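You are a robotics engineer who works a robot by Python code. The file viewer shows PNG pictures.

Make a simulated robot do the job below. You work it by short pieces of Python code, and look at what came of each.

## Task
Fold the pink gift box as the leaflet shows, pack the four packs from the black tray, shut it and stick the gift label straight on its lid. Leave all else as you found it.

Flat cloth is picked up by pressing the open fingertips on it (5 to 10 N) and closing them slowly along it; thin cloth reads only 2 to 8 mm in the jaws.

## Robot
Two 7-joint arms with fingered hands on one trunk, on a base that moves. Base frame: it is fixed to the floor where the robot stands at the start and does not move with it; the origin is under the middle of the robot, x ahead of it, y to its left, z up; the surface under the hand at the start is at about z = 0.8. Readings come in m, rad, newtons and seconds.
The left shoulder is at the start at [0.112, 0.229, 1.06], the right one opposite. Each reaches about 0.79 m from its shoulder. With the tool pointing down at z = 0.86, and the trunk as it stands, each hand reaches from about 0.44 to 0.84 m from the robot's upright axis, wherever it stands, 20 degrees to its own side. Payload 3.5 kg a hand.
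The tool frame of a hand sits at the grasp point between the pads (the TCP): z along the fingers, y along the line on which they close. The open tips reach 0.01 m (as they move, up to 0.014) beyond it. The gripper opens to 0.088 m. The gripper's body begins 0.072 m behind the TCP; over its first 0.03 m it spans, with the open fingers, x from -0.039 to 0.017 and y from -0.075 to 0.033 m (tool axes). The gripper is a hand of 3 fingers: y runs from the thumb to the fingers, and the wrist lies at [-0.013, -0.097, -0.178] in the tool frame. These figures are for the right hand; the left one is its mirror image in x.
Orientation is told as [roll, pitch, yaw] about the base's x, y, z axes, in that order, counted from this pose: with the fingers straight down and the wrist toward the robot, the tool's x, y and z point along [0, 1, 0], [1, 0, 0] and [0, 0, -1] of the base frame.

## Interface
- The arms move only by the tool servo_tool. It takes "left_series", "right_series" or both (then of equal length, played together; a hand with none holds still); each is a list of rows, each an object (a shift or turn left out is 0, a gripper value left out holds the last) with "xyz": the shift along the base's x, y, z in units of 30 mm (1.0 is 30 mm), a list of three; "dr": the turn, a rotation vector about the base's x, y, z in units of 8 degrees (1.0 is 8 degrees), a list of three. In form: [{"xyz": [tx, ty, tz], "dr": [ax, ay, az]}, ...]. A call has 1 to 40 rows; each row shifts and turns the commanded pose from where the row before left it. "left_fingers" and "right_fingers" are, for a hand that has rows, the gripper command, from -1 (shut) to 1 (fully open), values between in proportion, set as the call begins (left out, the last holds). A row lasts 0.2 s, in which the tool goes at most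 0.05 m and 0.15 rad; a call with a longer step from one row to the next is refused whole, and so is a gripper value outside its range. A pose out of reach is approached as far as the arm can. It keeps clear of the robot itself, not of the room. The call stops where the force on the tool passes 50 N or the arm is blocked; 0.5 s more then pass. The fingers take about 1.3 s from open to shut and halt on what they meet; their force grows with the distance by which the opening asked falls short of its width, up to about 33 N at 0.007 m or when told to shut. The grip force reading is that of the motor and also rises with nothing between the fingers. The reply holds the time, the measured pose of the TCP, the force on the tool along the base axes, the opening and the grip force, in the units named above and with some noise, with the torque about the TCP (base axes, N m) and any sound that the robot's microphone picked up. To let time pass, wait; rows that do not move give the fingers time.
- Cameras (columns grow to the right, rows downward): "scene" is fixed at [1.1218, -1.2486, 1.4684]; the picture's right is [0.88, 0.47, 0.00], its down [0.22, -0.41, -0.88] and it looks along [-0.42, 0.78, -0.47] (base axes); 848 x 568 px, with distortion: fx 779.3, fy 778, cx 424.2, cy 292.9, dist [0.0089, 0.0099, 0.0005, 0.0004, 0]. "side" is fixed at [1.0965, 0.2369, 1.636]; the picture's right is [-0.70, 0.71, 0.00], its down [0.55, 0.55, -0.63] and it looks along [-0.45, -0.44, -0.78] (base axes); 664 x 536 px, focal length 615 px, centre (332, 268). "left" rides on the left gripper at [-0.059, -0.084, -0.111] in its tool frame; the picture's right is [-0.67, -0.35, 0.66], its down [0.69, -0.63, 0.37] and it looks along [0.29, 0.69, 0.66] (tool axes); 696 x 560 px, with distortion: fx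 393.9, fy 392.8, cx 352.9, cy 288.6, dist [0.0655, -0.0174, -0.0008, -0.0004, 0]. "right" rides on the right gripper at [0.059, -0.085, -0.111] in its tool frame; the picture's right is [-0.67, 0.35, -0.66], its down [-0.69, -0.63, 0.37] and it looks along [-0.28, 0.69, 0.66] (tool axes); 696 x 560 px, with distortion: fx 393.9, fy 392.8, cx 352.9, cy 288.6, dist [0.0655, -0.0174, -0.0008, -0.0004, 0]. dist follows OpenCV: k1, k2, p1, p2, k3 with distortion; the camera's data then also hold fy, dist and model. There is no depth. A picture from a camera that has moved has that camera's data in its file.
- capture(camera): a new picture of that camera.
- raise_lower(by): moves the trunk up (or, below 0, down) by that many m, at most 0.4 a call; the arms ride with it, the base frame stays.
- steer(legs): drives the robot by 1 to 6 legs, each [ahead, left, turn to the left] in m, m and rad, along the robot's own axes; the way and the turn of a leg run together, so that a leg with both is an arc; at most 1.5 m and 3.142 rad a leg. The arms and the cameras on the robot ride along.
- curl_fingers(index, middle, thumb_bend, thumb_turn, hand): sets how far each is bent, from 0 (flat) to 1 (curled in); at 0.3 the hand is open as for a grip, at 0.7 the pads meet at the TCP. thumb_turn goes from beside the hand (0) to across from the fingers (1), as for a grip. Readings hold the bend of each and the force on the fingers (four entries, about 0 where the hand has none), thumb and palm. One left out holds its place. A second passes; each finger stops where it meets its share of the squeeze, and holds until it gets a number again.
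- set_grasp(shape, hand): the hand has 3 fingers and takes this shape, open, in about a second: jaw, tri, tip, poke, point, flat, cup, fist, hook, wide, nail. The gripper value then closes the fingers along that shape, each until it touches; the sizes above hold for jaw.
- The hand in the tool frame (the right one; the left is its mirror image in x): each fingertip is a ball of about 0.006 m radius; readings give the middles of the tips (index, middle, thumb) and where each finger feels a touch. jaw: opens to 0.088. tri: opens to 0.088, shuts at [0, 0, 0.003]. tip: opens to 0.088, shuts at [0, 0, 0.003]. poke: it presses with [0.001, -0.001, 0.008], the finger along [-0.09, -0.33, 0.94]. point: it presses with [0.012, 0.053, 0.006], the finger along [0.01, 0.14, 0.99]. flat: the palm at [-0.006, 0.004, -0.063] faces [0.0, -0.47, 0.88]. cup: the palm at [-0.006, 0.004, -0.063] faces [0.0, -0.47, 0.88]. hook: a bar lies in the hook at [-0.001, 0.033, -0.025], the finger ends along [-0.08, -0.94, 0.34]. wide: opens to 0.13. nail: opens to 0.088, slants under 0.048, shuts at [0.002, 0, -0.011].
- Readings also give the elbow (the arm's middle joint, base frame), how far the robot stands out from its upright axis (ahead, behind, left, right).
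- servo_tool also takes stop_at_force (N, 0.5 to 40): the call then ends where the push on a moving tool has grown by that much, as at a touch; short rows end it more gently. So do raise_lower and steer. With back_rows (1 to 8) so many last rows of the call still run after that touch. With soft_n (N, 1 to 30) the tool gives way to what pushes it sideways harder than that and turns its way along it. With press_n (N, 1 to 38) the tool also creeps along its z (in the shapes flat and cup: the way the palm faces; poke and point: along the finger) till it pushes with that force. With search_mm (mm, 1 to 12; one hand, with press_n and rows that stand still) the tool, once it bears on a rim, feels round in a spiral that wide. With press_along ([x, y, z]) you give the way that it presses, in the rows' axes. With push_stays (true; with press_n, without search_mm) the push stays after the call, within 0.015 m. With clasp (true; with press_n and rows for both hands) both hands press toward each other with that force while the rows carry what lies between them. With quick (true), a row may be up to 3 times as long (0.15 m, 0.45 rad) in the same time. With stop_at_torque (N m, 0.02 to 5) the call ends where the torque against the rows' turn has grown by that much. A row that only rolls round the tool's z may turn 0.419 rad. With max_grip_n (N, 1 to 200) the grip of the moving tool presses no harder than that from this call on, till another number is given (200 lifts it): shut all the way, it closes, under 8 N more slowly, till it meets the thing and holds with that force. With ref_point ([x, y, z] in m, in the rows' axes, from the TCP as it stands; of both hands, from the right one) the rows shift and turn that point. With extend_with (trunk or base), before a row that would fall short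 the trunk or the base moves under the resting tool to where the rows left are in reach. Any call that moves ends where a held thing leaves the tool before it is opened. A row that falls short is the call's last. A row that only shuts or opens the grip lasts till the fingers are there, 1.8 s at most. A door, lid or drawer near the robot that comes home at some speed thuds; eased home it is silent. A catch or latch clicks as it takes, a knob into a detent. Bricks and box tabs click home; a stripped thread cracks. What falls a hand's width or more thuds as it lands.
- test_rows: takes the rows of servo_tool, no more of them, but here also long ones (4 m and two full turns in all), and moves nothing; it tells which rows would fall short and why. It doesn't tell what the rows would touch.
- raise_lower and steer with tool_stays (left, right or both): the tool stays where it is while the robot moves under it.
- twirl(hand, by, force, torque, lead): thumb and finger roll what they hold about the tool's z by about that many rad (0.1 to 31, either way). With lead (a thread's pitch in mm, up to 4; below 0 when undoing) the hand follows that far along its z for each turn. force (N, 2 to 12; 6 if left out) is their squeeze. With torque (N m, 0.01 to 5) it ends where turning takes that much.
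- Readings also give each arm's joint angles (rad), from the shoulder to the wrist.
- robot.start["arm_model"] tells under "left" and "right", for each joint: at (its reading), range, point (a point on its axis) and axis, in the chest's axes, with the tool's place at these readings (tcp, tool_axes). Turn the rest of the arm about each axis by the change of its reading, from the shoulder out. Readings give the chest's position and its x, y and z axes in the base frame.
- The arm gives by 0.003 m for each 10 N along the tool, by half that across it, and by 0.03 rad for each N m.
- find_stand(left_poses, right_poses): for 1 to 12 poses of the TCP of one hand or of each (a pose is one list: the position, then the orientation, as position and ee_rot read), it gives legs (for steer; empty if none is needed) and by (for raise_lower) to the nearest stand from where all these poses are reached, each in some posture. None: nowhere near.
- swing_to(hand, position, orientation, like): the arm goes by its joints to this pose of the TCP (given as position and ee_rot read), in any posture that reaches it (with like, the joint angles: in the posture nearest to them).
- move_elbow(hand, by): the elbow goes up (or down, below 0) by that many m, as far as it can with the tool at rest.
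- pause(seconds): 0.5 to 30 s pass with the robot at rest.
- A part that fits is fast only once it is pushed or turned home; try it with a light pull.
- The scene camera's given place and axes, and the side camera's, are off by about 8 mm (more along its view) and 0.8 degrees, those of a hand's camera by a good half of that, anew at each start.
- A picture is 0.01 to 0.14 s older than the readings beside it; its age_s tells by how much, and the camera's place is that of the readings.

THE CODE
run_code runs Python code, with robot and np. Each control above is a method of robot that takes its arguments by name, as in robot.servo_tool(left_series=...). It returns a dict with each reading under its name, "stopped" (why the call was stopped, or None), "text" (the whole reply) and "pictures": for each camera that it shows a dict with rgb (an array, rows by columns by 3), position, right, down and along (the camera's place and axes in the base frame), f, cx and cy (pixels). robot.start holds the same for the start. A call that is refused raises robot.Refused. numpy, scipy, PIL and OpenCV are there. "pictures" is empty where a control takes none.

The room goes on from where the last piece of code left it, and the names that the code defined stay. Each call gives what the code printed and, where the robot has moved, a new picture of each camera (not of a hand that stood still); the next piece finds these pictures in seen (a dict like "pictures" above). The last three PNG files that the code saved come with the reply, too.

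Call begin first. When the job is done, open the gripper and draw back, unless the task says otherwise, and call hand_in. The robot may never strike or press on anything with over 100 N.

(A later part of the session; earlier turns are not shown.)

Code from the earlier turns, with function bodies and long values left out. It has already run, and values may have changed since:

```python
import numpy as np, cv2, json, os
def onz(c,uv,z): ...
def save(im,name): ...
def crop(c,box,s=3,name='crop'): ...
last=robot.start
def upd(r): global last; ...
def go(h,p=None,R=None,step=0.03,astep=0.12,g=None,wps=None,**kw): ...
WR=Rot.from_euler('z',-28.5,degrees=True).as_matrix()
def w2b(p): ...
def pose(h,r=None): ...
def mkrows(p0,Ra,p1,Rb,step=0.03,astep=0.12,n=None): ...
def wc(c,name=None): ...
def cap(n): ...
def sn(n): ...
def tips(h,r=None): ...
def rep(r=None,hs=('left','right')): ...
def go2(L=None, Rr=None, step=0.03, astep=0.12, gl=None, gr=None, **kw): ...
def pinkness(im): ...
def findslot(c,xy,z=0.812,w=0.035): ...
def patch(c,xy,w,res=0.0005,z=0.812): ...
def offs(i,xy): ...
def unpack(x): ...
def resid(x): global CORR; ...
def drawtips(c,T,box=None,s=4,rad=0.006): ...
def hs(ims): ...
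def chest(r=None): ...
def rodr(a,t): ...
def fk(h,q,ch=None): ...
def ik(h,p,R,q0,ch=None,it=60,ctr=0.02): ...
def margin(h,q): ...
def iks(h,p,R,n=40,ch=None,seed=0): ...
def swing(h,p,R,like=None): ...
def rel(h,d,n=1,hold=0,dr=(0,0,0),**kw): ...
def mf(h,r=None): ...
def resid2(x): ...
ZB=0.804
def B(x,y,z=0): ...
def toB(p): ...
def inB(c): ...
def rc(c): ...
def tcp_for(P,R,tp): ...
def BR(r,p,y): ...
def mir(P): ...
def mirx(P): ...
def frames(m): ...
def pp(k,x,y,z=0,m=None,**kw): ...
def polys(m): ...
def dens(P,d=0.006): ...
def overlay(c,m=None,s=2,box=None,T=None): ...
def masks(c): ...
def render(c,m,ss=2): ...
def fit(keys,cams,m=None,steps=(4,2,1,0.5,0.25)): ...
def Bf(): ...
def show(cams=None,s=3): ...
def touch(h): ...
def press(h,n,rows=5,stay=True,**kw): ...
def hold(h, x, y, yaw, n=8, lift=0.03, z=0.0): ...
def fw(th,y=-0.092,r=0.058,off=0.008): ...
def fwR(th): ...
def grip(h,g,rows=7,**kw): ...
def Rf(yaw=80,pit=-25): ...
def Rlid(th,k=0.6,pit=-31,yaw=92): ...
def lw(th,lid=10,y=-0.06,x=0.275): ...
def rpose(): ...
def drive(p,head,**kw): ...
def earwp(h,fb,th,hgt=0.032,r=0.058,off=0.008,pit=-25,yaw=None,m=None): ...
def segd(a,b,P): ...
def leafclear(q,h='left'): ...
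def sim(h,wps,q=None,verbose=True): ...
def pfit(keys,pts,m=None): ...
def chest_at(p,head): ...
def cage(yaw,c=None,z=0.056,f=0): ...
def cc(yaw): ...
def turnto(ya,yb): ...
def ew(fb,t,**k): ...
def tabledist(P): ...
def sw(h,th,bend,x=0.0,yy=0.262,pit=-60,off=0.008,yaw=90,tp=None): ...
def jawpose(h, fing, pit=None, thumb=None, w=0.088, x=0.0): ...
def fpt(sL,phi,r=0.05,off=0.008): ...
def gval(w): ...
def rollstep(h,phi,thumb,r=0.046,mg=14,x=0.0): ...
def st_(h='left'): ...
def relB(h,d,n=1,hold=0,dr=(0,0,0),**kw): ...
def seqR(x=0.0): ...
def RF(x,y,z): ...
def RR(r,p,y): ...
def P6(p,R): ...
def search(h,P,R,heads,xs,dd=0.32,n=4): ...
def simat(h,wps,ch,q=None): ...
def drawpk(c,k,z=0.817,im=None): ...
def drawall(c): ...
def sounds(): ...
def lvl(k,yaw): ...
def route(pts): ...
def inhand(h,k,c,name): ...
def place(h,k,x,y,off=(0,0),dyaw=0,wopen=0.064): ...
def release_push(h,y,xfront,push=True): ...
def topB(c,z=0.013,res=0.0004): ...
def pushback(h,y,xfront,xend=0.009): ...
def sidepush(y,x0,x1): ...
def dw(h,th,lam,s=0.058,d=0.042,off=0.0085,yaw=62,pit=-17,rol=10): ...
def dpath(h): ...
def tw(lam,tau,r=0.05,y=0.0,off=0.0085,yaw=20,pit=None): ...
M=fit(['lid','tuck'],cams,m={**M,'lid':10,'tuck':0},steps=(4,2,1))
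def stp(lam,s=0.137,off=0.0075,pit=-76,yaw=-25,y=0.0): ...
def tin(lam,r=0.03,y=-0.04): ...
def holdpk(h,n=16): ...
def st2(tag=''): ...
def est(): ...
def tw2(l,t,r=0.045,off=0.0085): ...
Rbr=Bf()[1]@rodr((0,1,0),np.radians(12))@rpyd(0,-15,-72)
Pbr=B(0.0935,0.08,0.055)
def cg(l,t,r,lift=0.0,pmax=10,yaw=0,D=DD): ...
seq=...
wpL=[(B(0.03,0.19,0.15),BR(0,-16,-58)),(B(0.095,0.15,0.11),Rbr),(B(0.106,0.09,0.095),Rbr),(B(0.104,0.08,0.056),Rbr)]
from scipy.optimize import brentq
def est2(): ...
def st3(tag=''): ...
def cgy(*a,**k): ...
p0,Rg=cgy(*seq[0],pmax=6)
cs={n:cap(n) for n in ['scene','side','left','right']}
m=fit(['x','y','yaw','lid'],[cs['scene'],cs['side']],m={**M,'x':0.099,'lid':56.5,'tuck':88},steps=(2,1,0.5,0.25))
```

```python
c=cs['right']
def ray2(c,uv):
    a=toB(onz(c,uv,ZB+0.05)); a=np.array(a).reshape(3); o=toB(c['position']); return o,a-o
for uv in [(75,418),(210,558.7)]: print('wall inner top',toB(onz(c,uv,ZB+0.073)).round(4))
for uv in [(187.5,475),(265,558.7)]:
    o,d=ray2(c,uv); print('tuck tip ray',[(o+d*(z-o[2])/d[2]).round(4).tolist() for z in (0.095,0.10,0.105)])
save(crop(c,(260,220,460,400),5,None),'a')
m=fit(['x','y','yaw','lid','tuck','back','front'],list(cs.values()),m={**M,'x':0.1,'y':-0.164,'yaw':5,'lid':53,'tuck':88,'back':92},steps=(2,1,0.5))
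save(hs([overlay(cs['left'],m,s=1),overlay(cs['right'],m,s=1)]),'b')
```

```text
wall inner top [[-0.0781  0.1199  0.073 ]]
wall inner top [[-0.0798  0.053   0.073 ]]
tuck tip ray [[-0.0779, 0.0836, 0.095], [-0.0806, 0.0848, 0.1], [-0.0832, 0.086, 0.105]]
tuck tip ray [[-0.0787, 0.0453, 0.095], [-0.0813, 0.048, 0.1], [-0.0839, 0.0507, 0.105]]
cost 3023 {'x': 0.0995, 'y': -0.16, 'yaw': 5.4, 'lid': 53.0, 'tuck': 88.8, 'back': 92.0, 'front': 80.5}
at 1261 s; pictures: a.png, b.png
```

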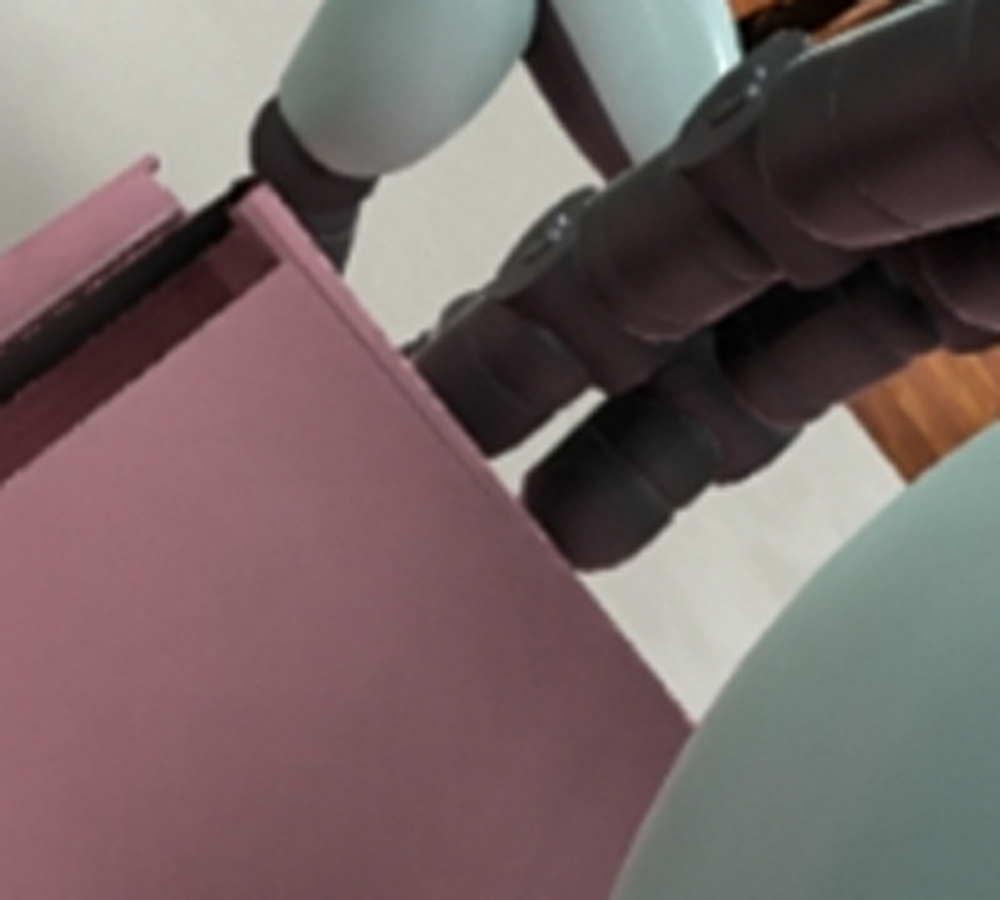

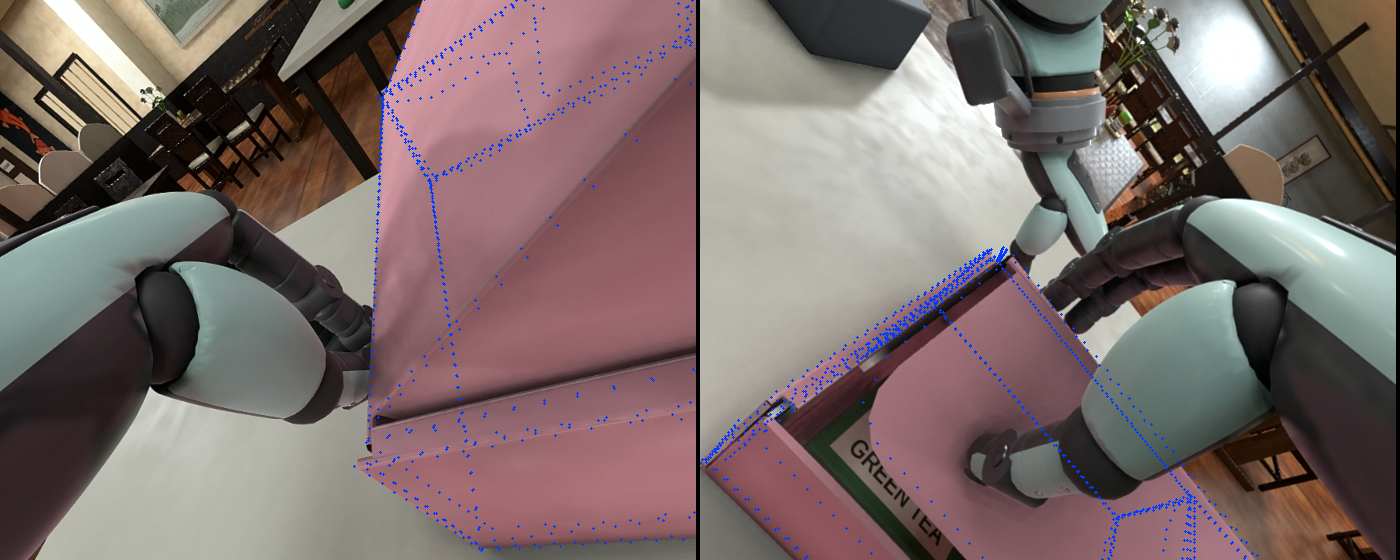

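```python
M.update(x=0.1003,y=-0.1630,yaw=5.1,back=92.5,front=85.5,lid=53,tuck=90)
print(est2(), 'wall',toB(pp('front',-0.153,0.07,0)).round(4), toB(onz(cs['right'],(210,558.7),ZB+0.073)).round(4),'tip',toB(pp('tuck',0.376,0.07,-0.002,lid=est2()[0],tuck=est2()[1])).round(4))
for l,t in [(58,100),(62,101),(64,101),(68,100),(72,98)]: print(l,t,toB(pp('tuck',0.376,0.07,-0.002,lid=l,tuck=t)).round(4))
for a in [(55,97,0.042),(58,101,0.042),(60,102,0.042)]:
    r=go('right',*cgy(*a),step=0.004,astep=0.04); st3(a)
    if r['stopped'] or max(last['right_finger forces'])>9: break
cs={n:cap(n) for n in ['scene','side','left','right']}
l,t,_=est2(); print('tip',toB(pp('tuck',0.376,0.07,-0.002,lid=l,tuck=t)).round(4))
save(hs([overlay(cs['right'],{**M,'lid':l,'tuck':t},s=2,box=(0,220,450,560)),crop(cs['right'],(0,220,450,560),2,None)]),'a')
```

```text
(54.1, 92.0, 0.0405) wall [-0.0847  0.07    0.0719] [[-0.0857  0.0504  0.073 ]] tip [-0.0869  0.07    0.1024]
58 100 [-0.0801  0.07    0.0874]
62 101 [-0.0796  0.07    0.076 ]
64 101 [-0.0796  0.07    0.0705]
68 100 [-0.0802  0.07    0.0597]
72 98 [-0.0812  0.07    0.049 ]
(55, 97, 0.042) est (54.8, 95.1, 0.0429) thumb [-0.0783  0.0707  0.1227] [0.1 0.  3.9 0. ] [-3.6 -0.5  2.4] | L [0.1 0.  1.2 0. ] None 
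(58, 101, 0.042) est (60.1, 100.1, 0.0414) thumb [-0.0786  0.0722  0.1075] [0.1 0.1 4.1 0. ] [-3.5 -0.5  2. ] | L [0.  0.1 1.1 0. ] None 
(60, 102, 0.042) est (59.9, 101.6, 0.0424) thumb [-0.0778  0.0714  0.1066] [0.1 0.  3.5 0.1] [-2.8 -1.2  2.1] | L [0.  0.  0.9 0. ] None 
tip [-0.0787  0.07    0.0816]
at 1263 s; pictures: scene, right, side, a.png
```

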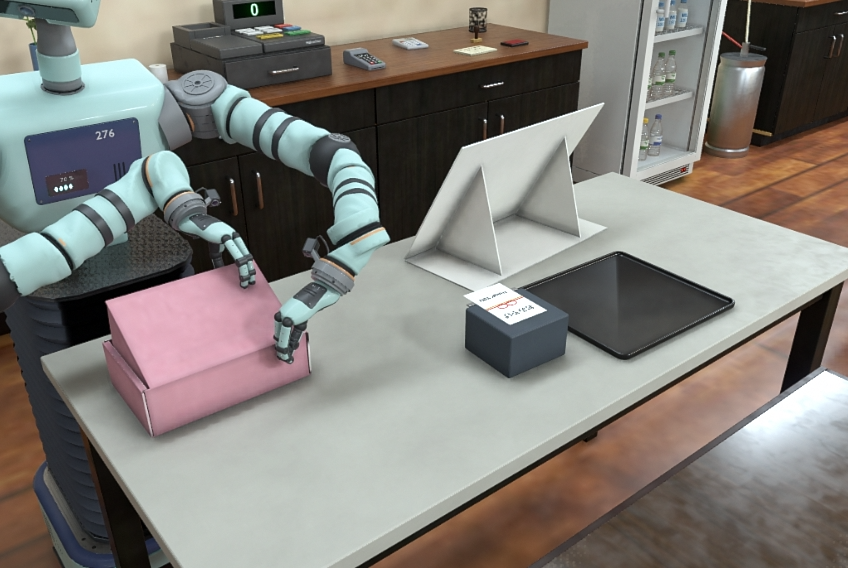

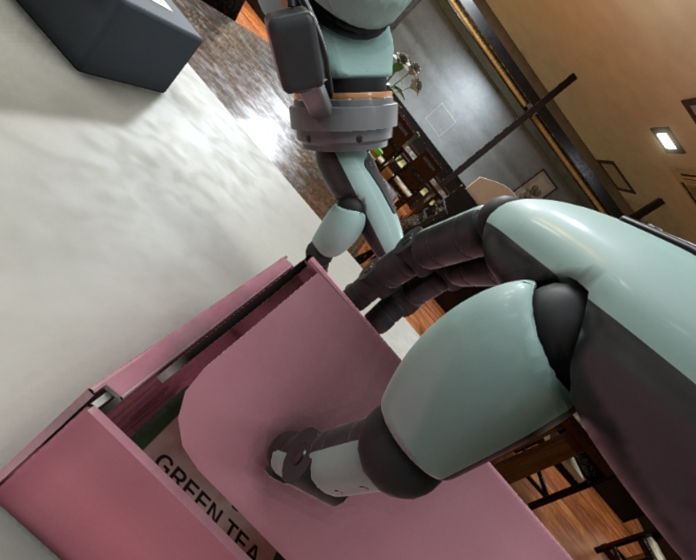

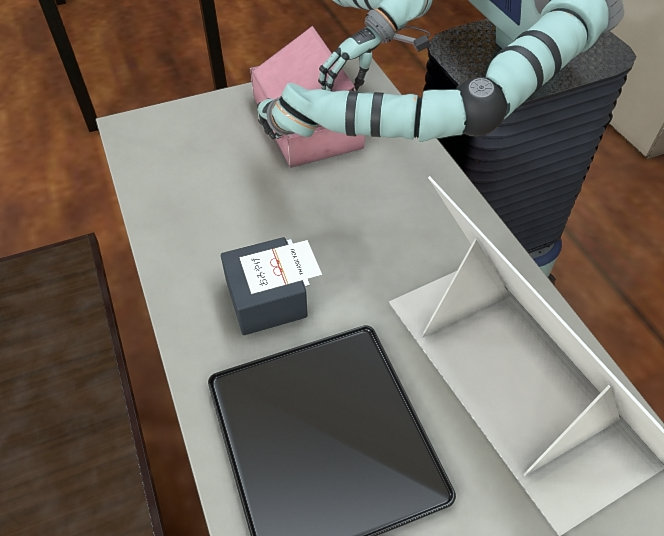

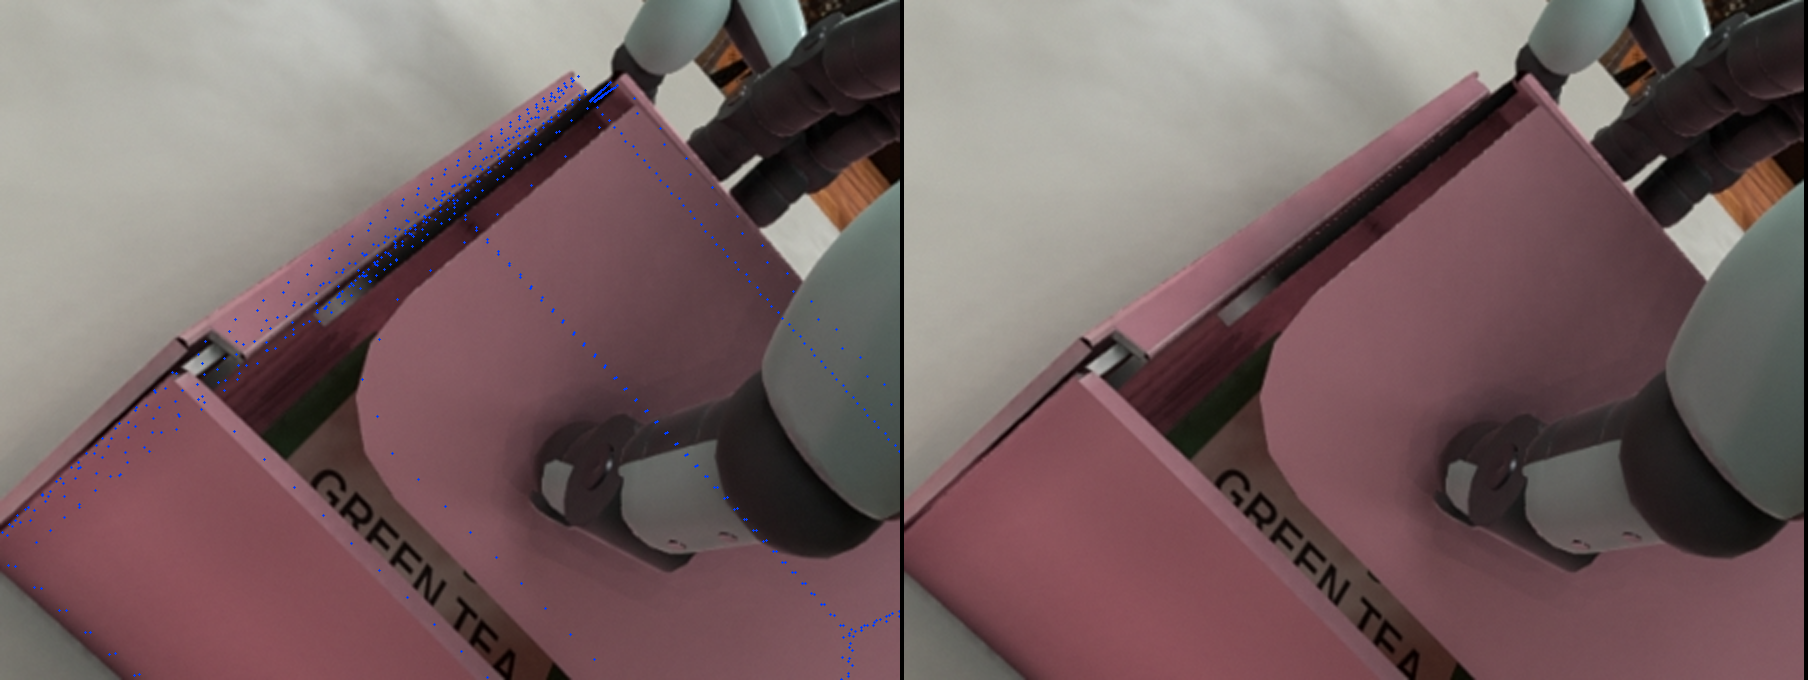

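```python
for a in [(62.5,102.5,0.041),(65,102.5,0.039),(67.5,102,0.036),(70,101,0.031)]:
    r=go('right',*cgy(*a),step=0.003,astep=0.04); st3(a)
    if r['stopped'] or max(last['right_finger forces'])>7: break
cs={n:cap(n) for n in ['scene','side','left','right']}
l,t,_=est2(); print('tip',toB(pp('tuck',0.376,0.07,-0.002,lid=l,tuck=t)).round(4))
save(hs([crop(cs['right'],(0,220,450,560),2,None),crop(cs['scene'],(80,230,330,450),3,None)]),'a')
```

```text
(62.5, 102.5, 0.041) est (63.3, 101.7, 0.0416) thumb [-0.0792  0.073   0.0982] [0.8 0.  3.2 0. ] [-2.9 -0.7  2. ] | L [0.  0.  0.9 0.1] None 
(65, 102.5, 0.039) est (66.5, 98.0, 0.0376) thumb [-0.082   0.0717  0.0941] [2.3 0.2 2.2 0. ] [-3.3  0.1  2.7] | L [0.  0.  0.8 0. ] None 
(67.5, 102, 0.036) est (67.9, 98.7, 0.0372) thumb [-0.082   0.0726  0.0907] [1.5 2.6 1.2 0.1] [-2.5 -0.1  3.9] | L [0.  0.  0.9 0. ] None 
(70, 101, 0.031) est (71.0, 95.9, 0.0319) thumb [-0.0834  0.0715  0.0878] [0.9 2.6 0.9 0.1] [-1.4 -0.2  3.6] | L [0.  0.  0.7 0. ] None 
tip [-0.084   0.07    0.0523]
at 1267 s; pictures: scene, right, side, a.png
```

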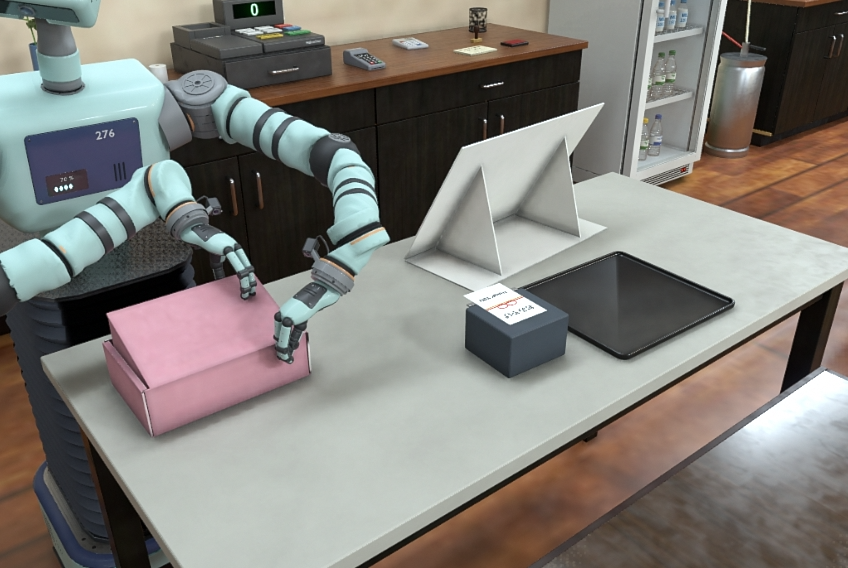

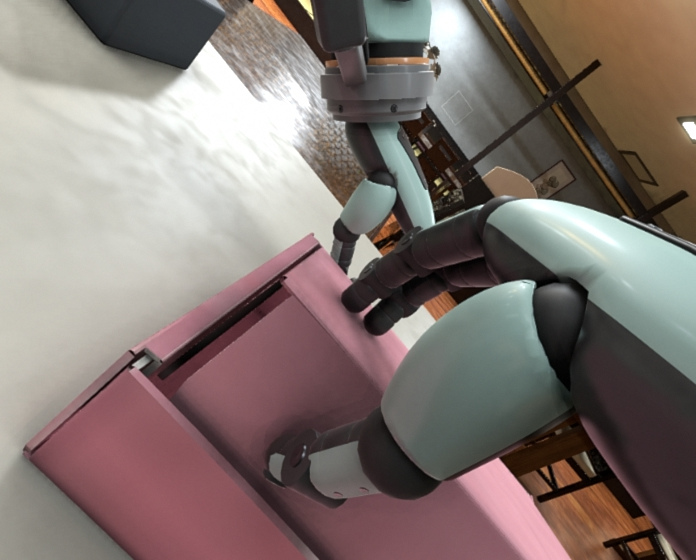

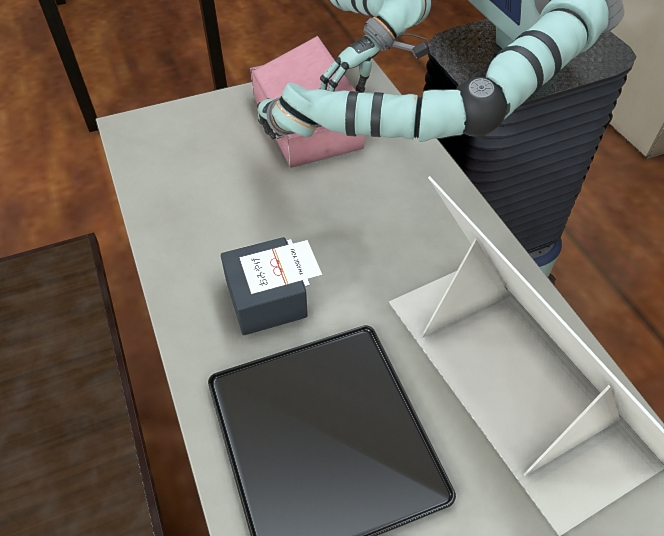

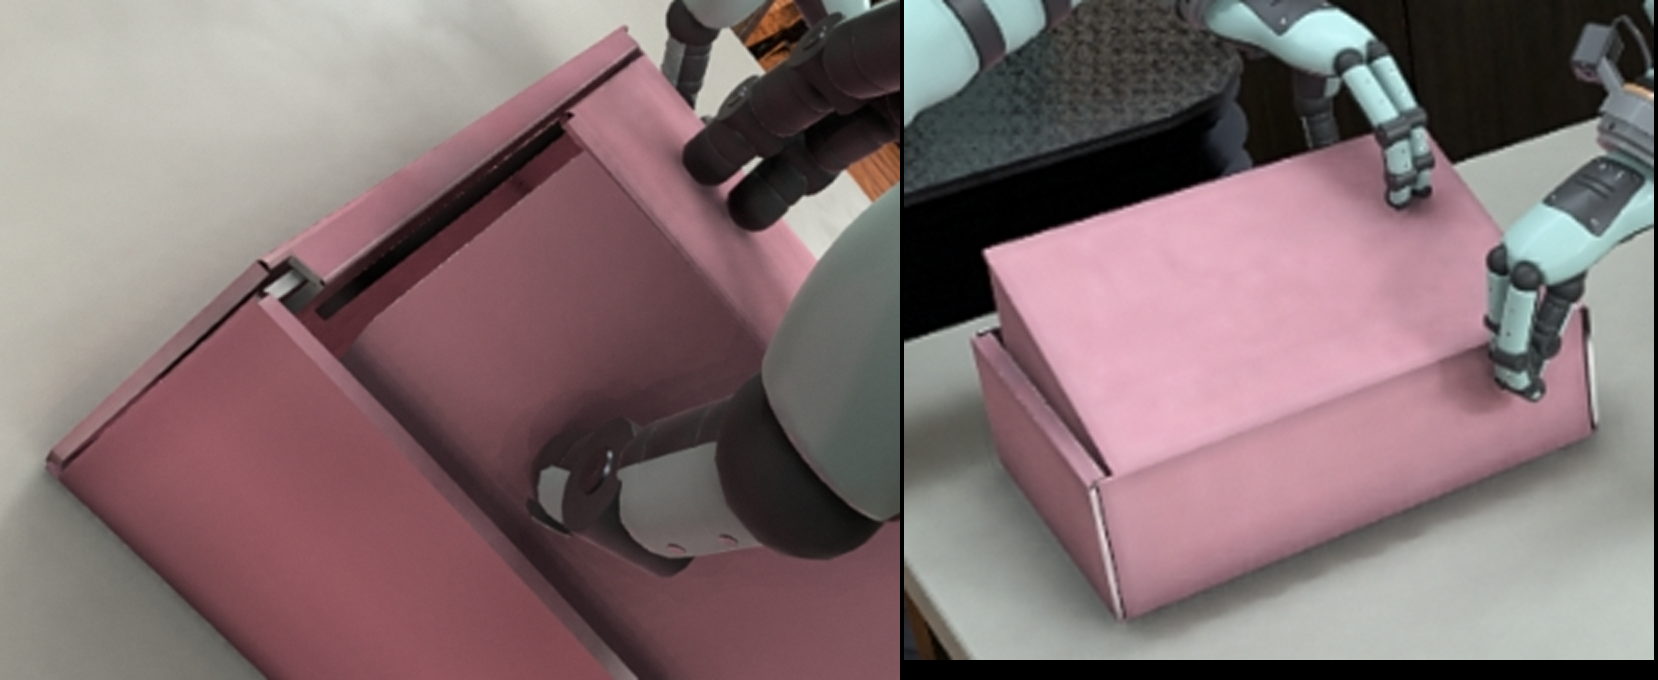

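```python
Tf=(tips('right')[0]+tips('right')[1])/2
l,_,_=est2(); a=pp('lid',0.155,0,0,lid=l); u=(pp('lid',1.155,0,0,lid=l)-a); sF=(Tf-a)@u; yF=toB(Tf)[1]; print(sF,yF)
def lp(l,pit): 
    R=BR(0,pit,10); return (tcp_for(pp('lid',0.155+sF,yF,-0.008,lid=l),R,[-0.002,0.0327,0.003]),R)
for a in [(73,-14),(77,-6),(81,2),(84,7),(86,9),(87.5,9)]:
    r=go('right',*lp(*a),step=0.004,astep=0.05); print(a,toB(tips('right')).round(4).tolist(),np.round(last['right_finger forces'],1)[[0,1,4,5]],(np.array(last['right_wrist_force'])@WR@Bf()[1]).round(1),last['stopped'],[l for l in last['text'].split('\n') if 'sound' in l.lower() or 'click' in l.lower()])
    if r['stopped'] or sum(last['right_finger forces'])>14: break
cs={n:cap(n) for n in ['scene','side','left','right']}
save(hs([crop(cs['right'],(0,220,450,560),2,None),crop(cs['scene'],(80,230,330,450),3,None)]),'a')
```

```text
0.10417352307436933 0.07974113256128447
(73, -14) [[-0.0215, 0.0875, 0.1072], [-0.0174, 0.074, 0.107], [-0.0842, 0.0707, 0.0926]] [0.1 0.  0.3 0. ] [-1.2  0.1  0.5] stopped in row 2 (right hand): the held thing left the tool; the commanded pose is now the measured one []
at 1268 s; pictures: scene, right, side, a.png
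```

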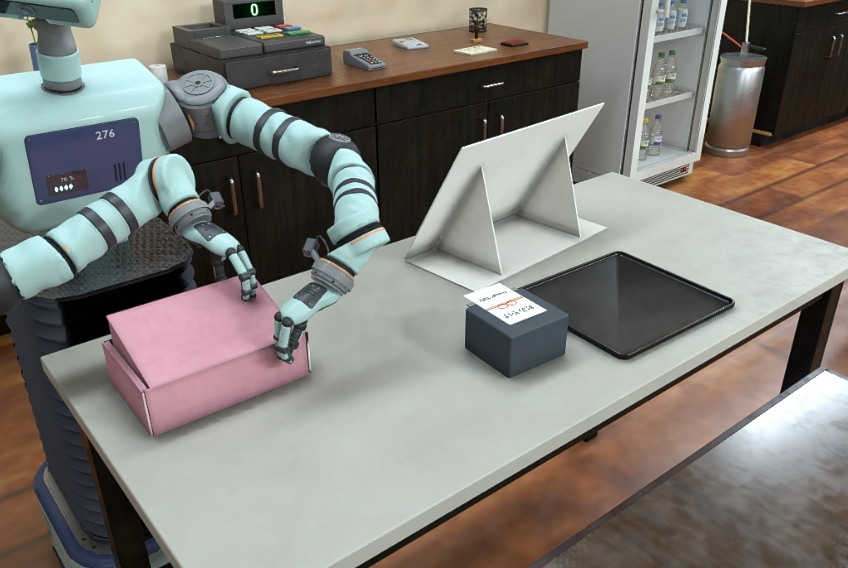

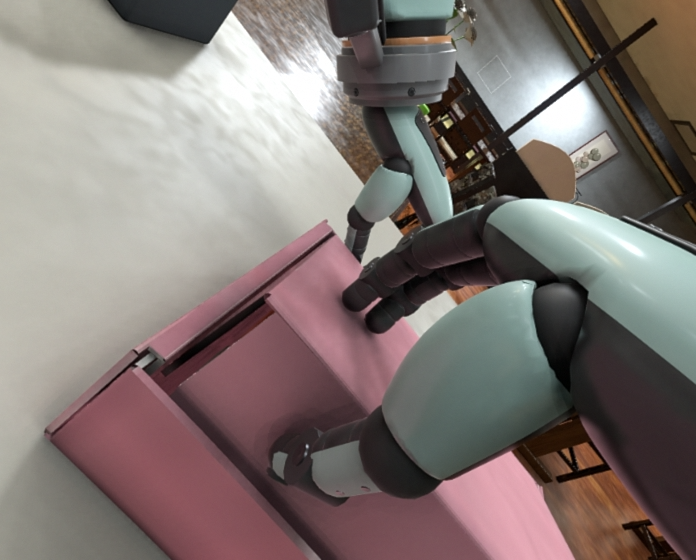

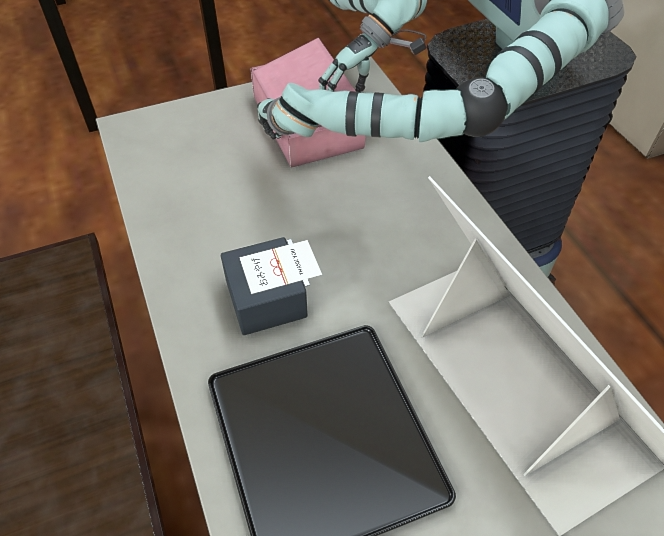

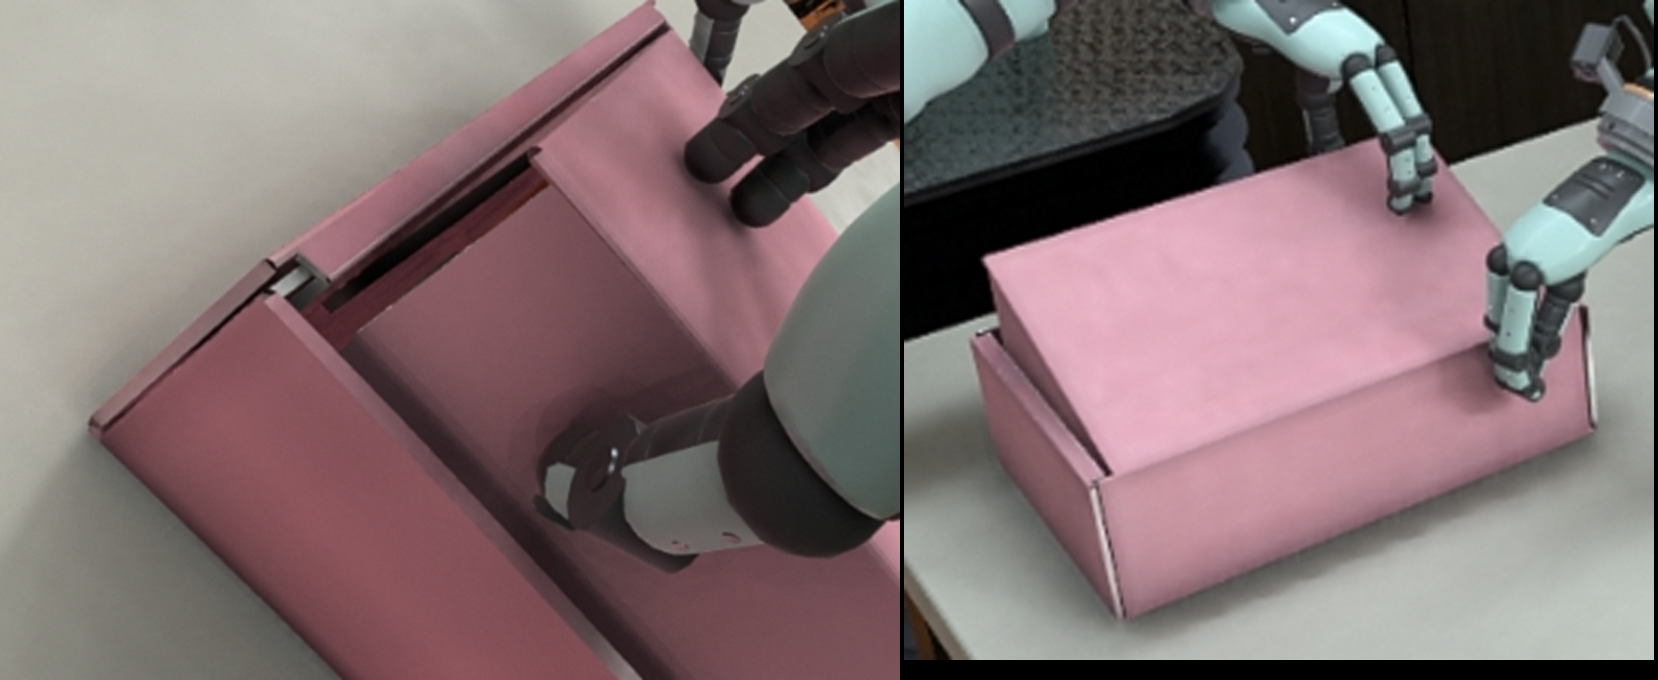

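```python
def stl(a): print(a,toB(tips('right'))[:,2].round(4).tolist(),np.round(last['right_finger forces'],1)[[0,1,4,5]],(np.array(last['right_wrist_force'])@WR@Bf()[1]).round(1),last['stopped'],[l for l in last['text'].split('\n') if 'sound' in l.lower() or 'click' in l.lower()])
for a in [(76,-6),(80,2),(83,7),(85,9),(86.5,9),(87.5,9)]:
    r=go('right',*lp(*a),step=0.004,astep=0.05); stl(a)
    if (r['stopped'] and 'left the tool' not in r['stopped']) or sum(last['right_finger forces'])>14: break
cs={n:cap(n) for n in ['scene','side','left','right']}
save(hs([crop(cs['right'],(0,120,450,560),2,None),crop(cs['scene'],(80,230,330,450),3,None)]),'a')
```

```text
(76, -6) [0.101, 0.1003, 0.0943] [0.2 2.7 0.  0.2] [2.3 0.5 3.3] None []
(80, 2) [0.0945, 0.0939, 0.0978] [0.  1.8 0.  0. ] [ 0.6 -0.8  1.2] None []
(83, 7) [0.0898, 0.0894, 0.0987] [1.5 0.5 0.  0.1] [ 0.6 -0.2  2.5] None []
(85, 9) [0.082, 0.0815, 0.0947] [1.6 0.6 0.1 0.1] [ 1.6 -1.   2.8] None []
(86.5, 9) [0.0834, 0.0827, 0.0946] [0.  1.8 0.  0. ] [-0.3  0.3  1.9] None []
(87.5, 9) [0.0786, 0.0779, 0.0898] [0.  1.7 0.  0. ] [-0.  -0.7  1.9] None []
at 1273 s; pictures: scene, right, side, a.png
```

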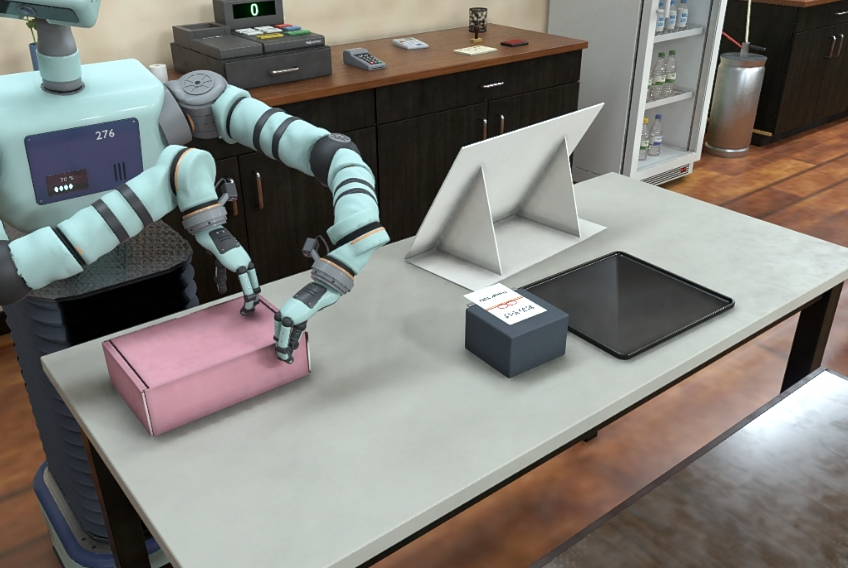

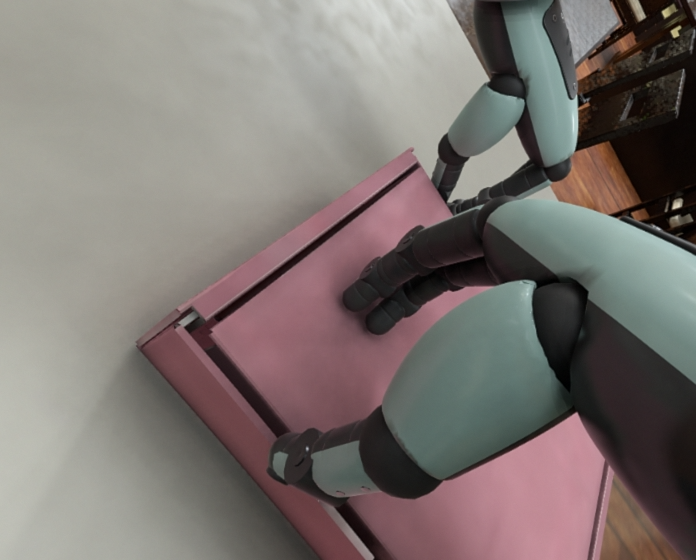

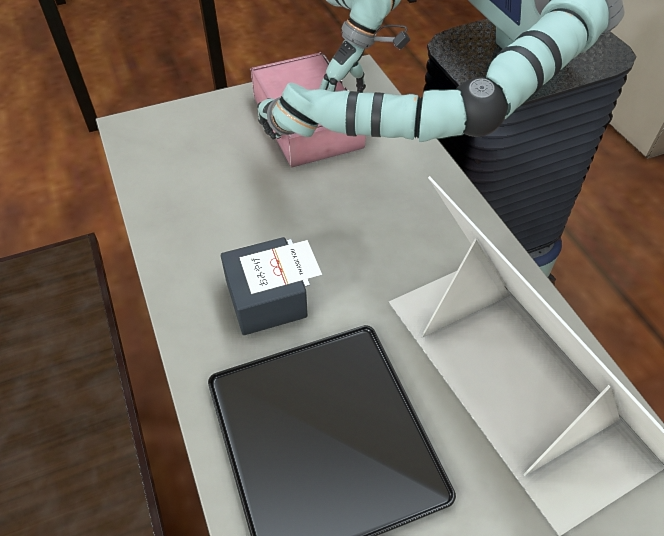

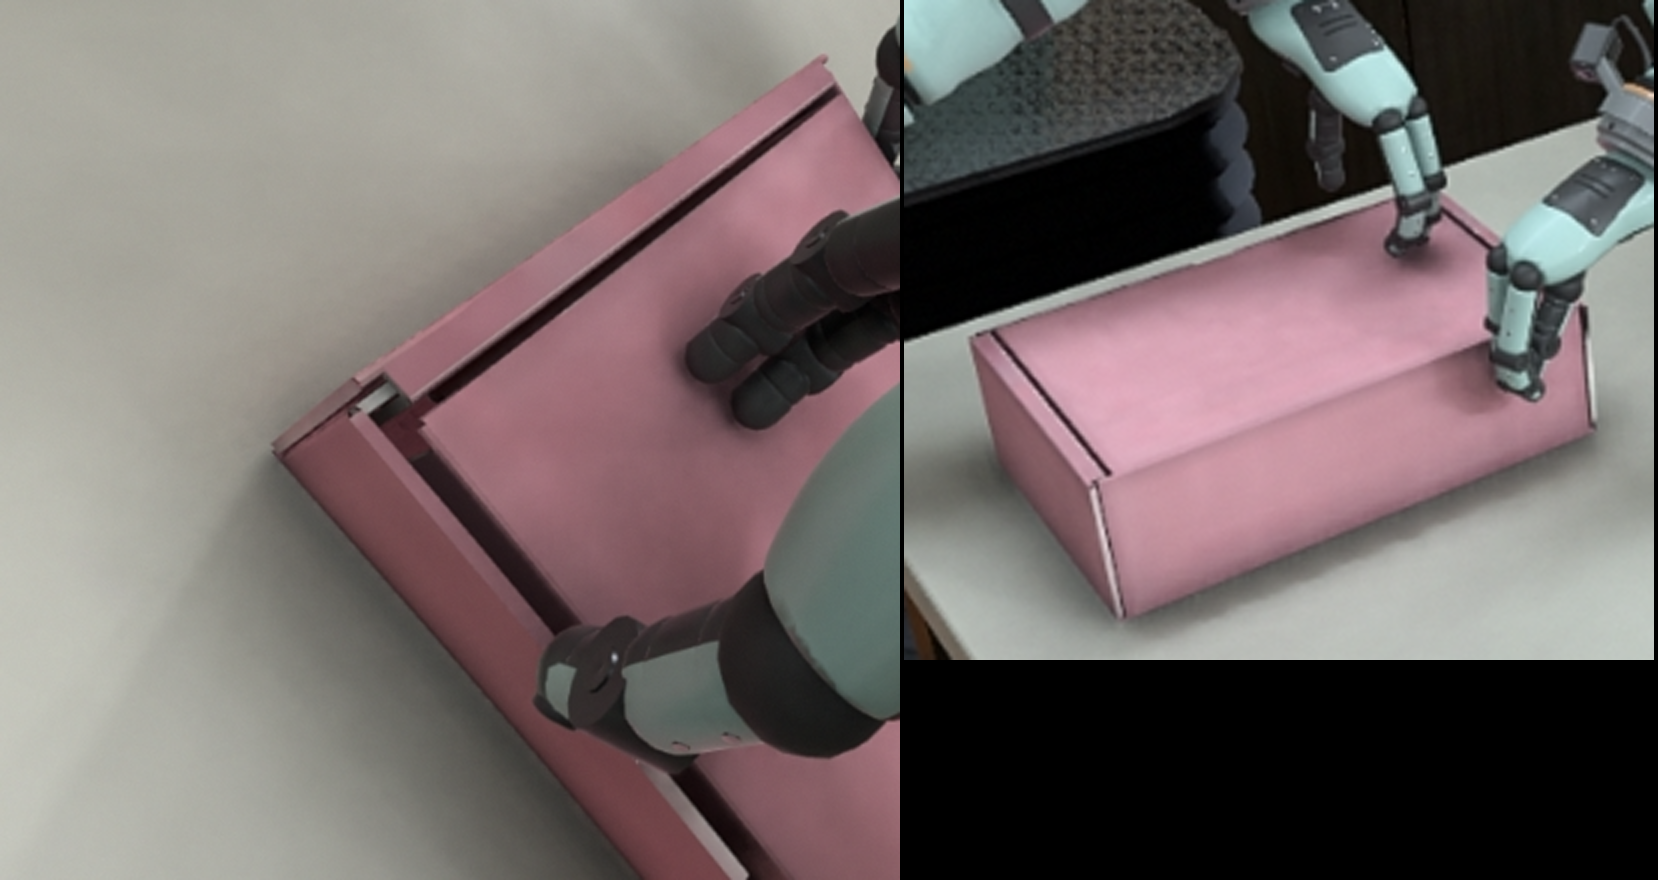

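```python
for i in range(4):
    r=relB('right',(0,0,-0.0015),n=2,hold=2); stl(i)
    if sum(last['right_finger forces'][:2])>4.5: break
upd(robot.pause(seconds=15)); stl('held')
c0=cap('scene')
for i in range(5):
    r=relB('right',(0,0,0.003),n=2,hold=1); stl(i)
relB('right',(0,0,0.03),n=3)
upd(robot.pause(seconds=3))
cs={n:cap(n) for n in ['scene','side','left','right']}
save(hs([crop(c0,(80,270,330,450),3,None),crop(cs['scene'],(80,270,330,450),3,None)]),'a')
```

```text
0 [0.079, 0.0783, 0.0902] [0.  1.5 0.1 0. ] [0.  0.  1.6] None []
1 [0.0758, 0.0761, 0.0886] [0.9 0.9 0.1 0. ] [-0.5 -0.2  0.8] None []
2 [0.0737, 0.075, 0.0863] [0.  3.9 0.  0. ] [-0.2 -0.4  3.7] None []
3 [0.074, 0.0745, 0.0864] [0.5 5.8 0.  0. ] [1.2 0.5 6.2] None []
held [0.0743, 0.076, 0.0868] [1.2 4.4 0.1 0. ] [1.1 1.3 5.5] None []
0 [0.0749, 0.0767, 0.0879] [0.  0.7 0.1 0. ] [-0.3 -0.5  1.2] None []
1 [0.0782, 0.08, 0.0912] [0. 0. 0. 0.] [ 0.2 -0.1  0.3] None []
2 [0.08, 0.0818, 0.093] [0.1 0.  0.1 0. ] [ 0.6 -0.3  0.5] None []
3 [0.0835, 0.0853, 0.0965] [0. 0. 0. 0.] [-0.8 -0.1 -0.1] None []
4 [0.086, 0.0878, 0.099] [0.  0.  0.1 0. ] [-0.4  0.2 -0.5] None []
at 1300 s; pictures: scene, right, side, a.png
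```

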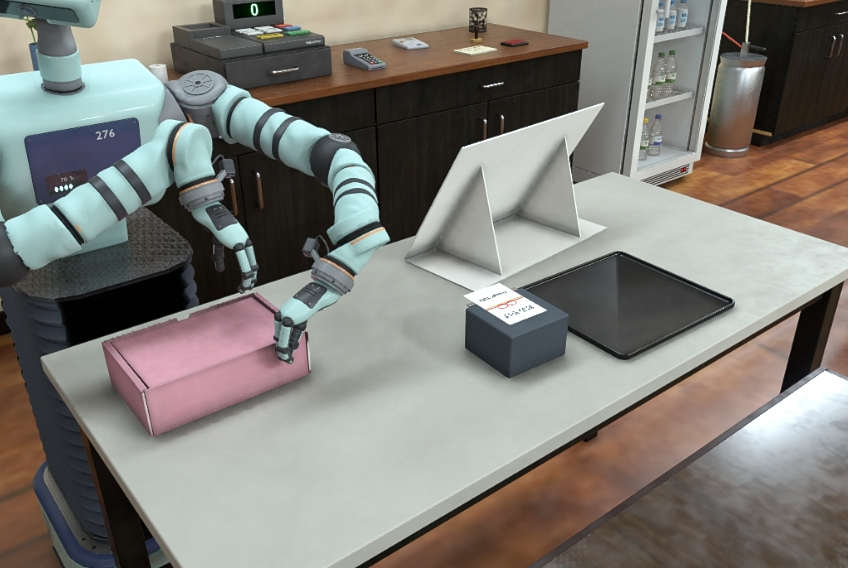

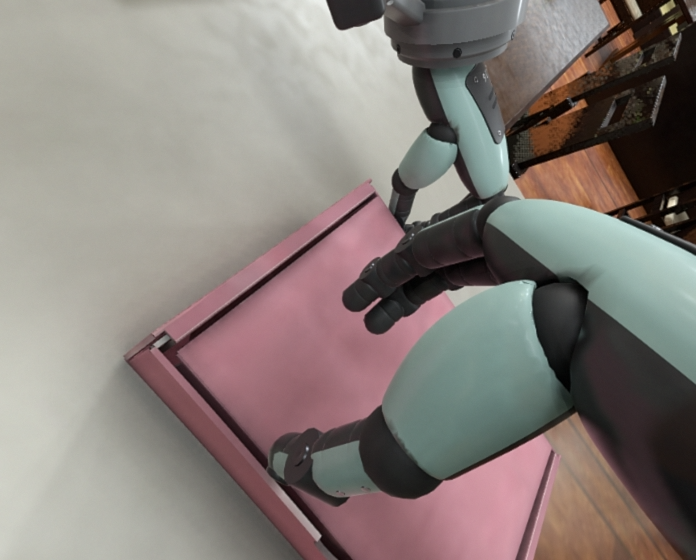

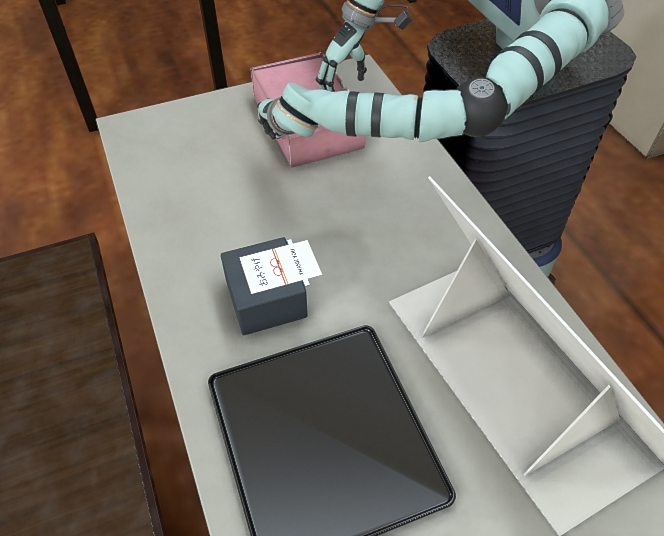

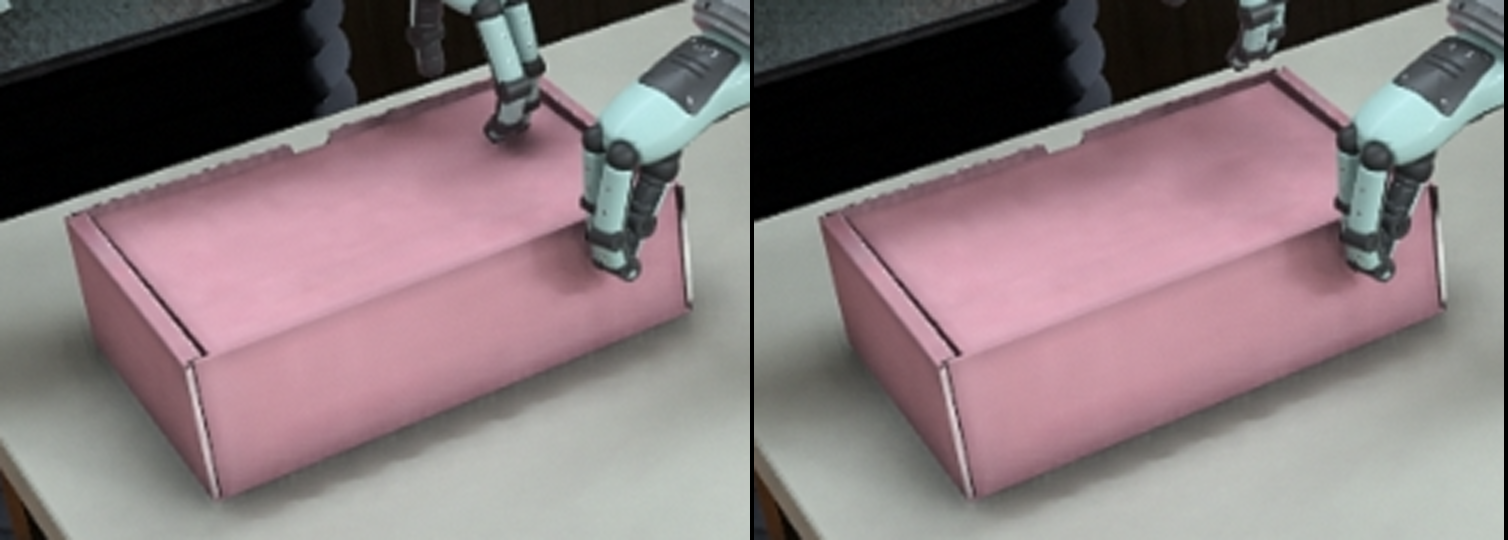

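```python
relB('right',(-0.03,-0.08,0.08),n=5)
go('left',B(0.104,0.08,0.058),Rbr,step=0.004)
go('left',wps=[(B(0.104,0.09,0.10),Rbr),(B(0.06,0.13,0.17),BR(0,-12,-55))],step=0.02)
rep(); print(leafclear(last['left_joint angles']))
upd(robot.pause(seconds=5))
cs={n:cap(n) for n in ['scene','side','left','right']}
m=fit(['x','y','yaw','lid','back'],[cs['scene'],cs['side']],m={**M,'lid':90,'tuck':88},steps=(2,1,0.5))
save(hs([crop(cs['scene'],(80,270,330,450),3,None),crop(cs['side'],(230,30,400,180),4,None)]),'a')
save(hs([crop(cs['scene'],(440,260,590,390),5,None),crop(cs['side'],(200,220,340,345),5,None)]),'b')
```

```text
t 1305.1 stopped None
left [ 0.1488 -0.0265  0.9744] [ -0.  -12.4 -49.8] F [-0.7  0.2 -0.2] w 0.0001 g 8.6 ff [0.1, 0.0, 0.0, 0.0, 0.0, 0.0] elb [-0.17  0.25  1.11]
right [ 0.0133 -0.1738  1.0096] [ 0.1  9.3 15. ] F [-1.  -0.4  0.5] w 0.0531 g 0.0 ff [0.0, 0.1, 0.0, 0.1, 0.1, 0.1] elb [-0.02 -0.47  1.1 ]
  > left joints allow a turn about the tool's z of: [1.396, -2.618]
  > stops so far: 1
0.12566712396084037
cost 648 {'x': 0.1013, 'y': -0.1645, 'yaw': 5.5, 'lid': 81.0, 'back': 112.8}
at 1310 s; pictures: scene, right, left, side, a.png, b.png
```

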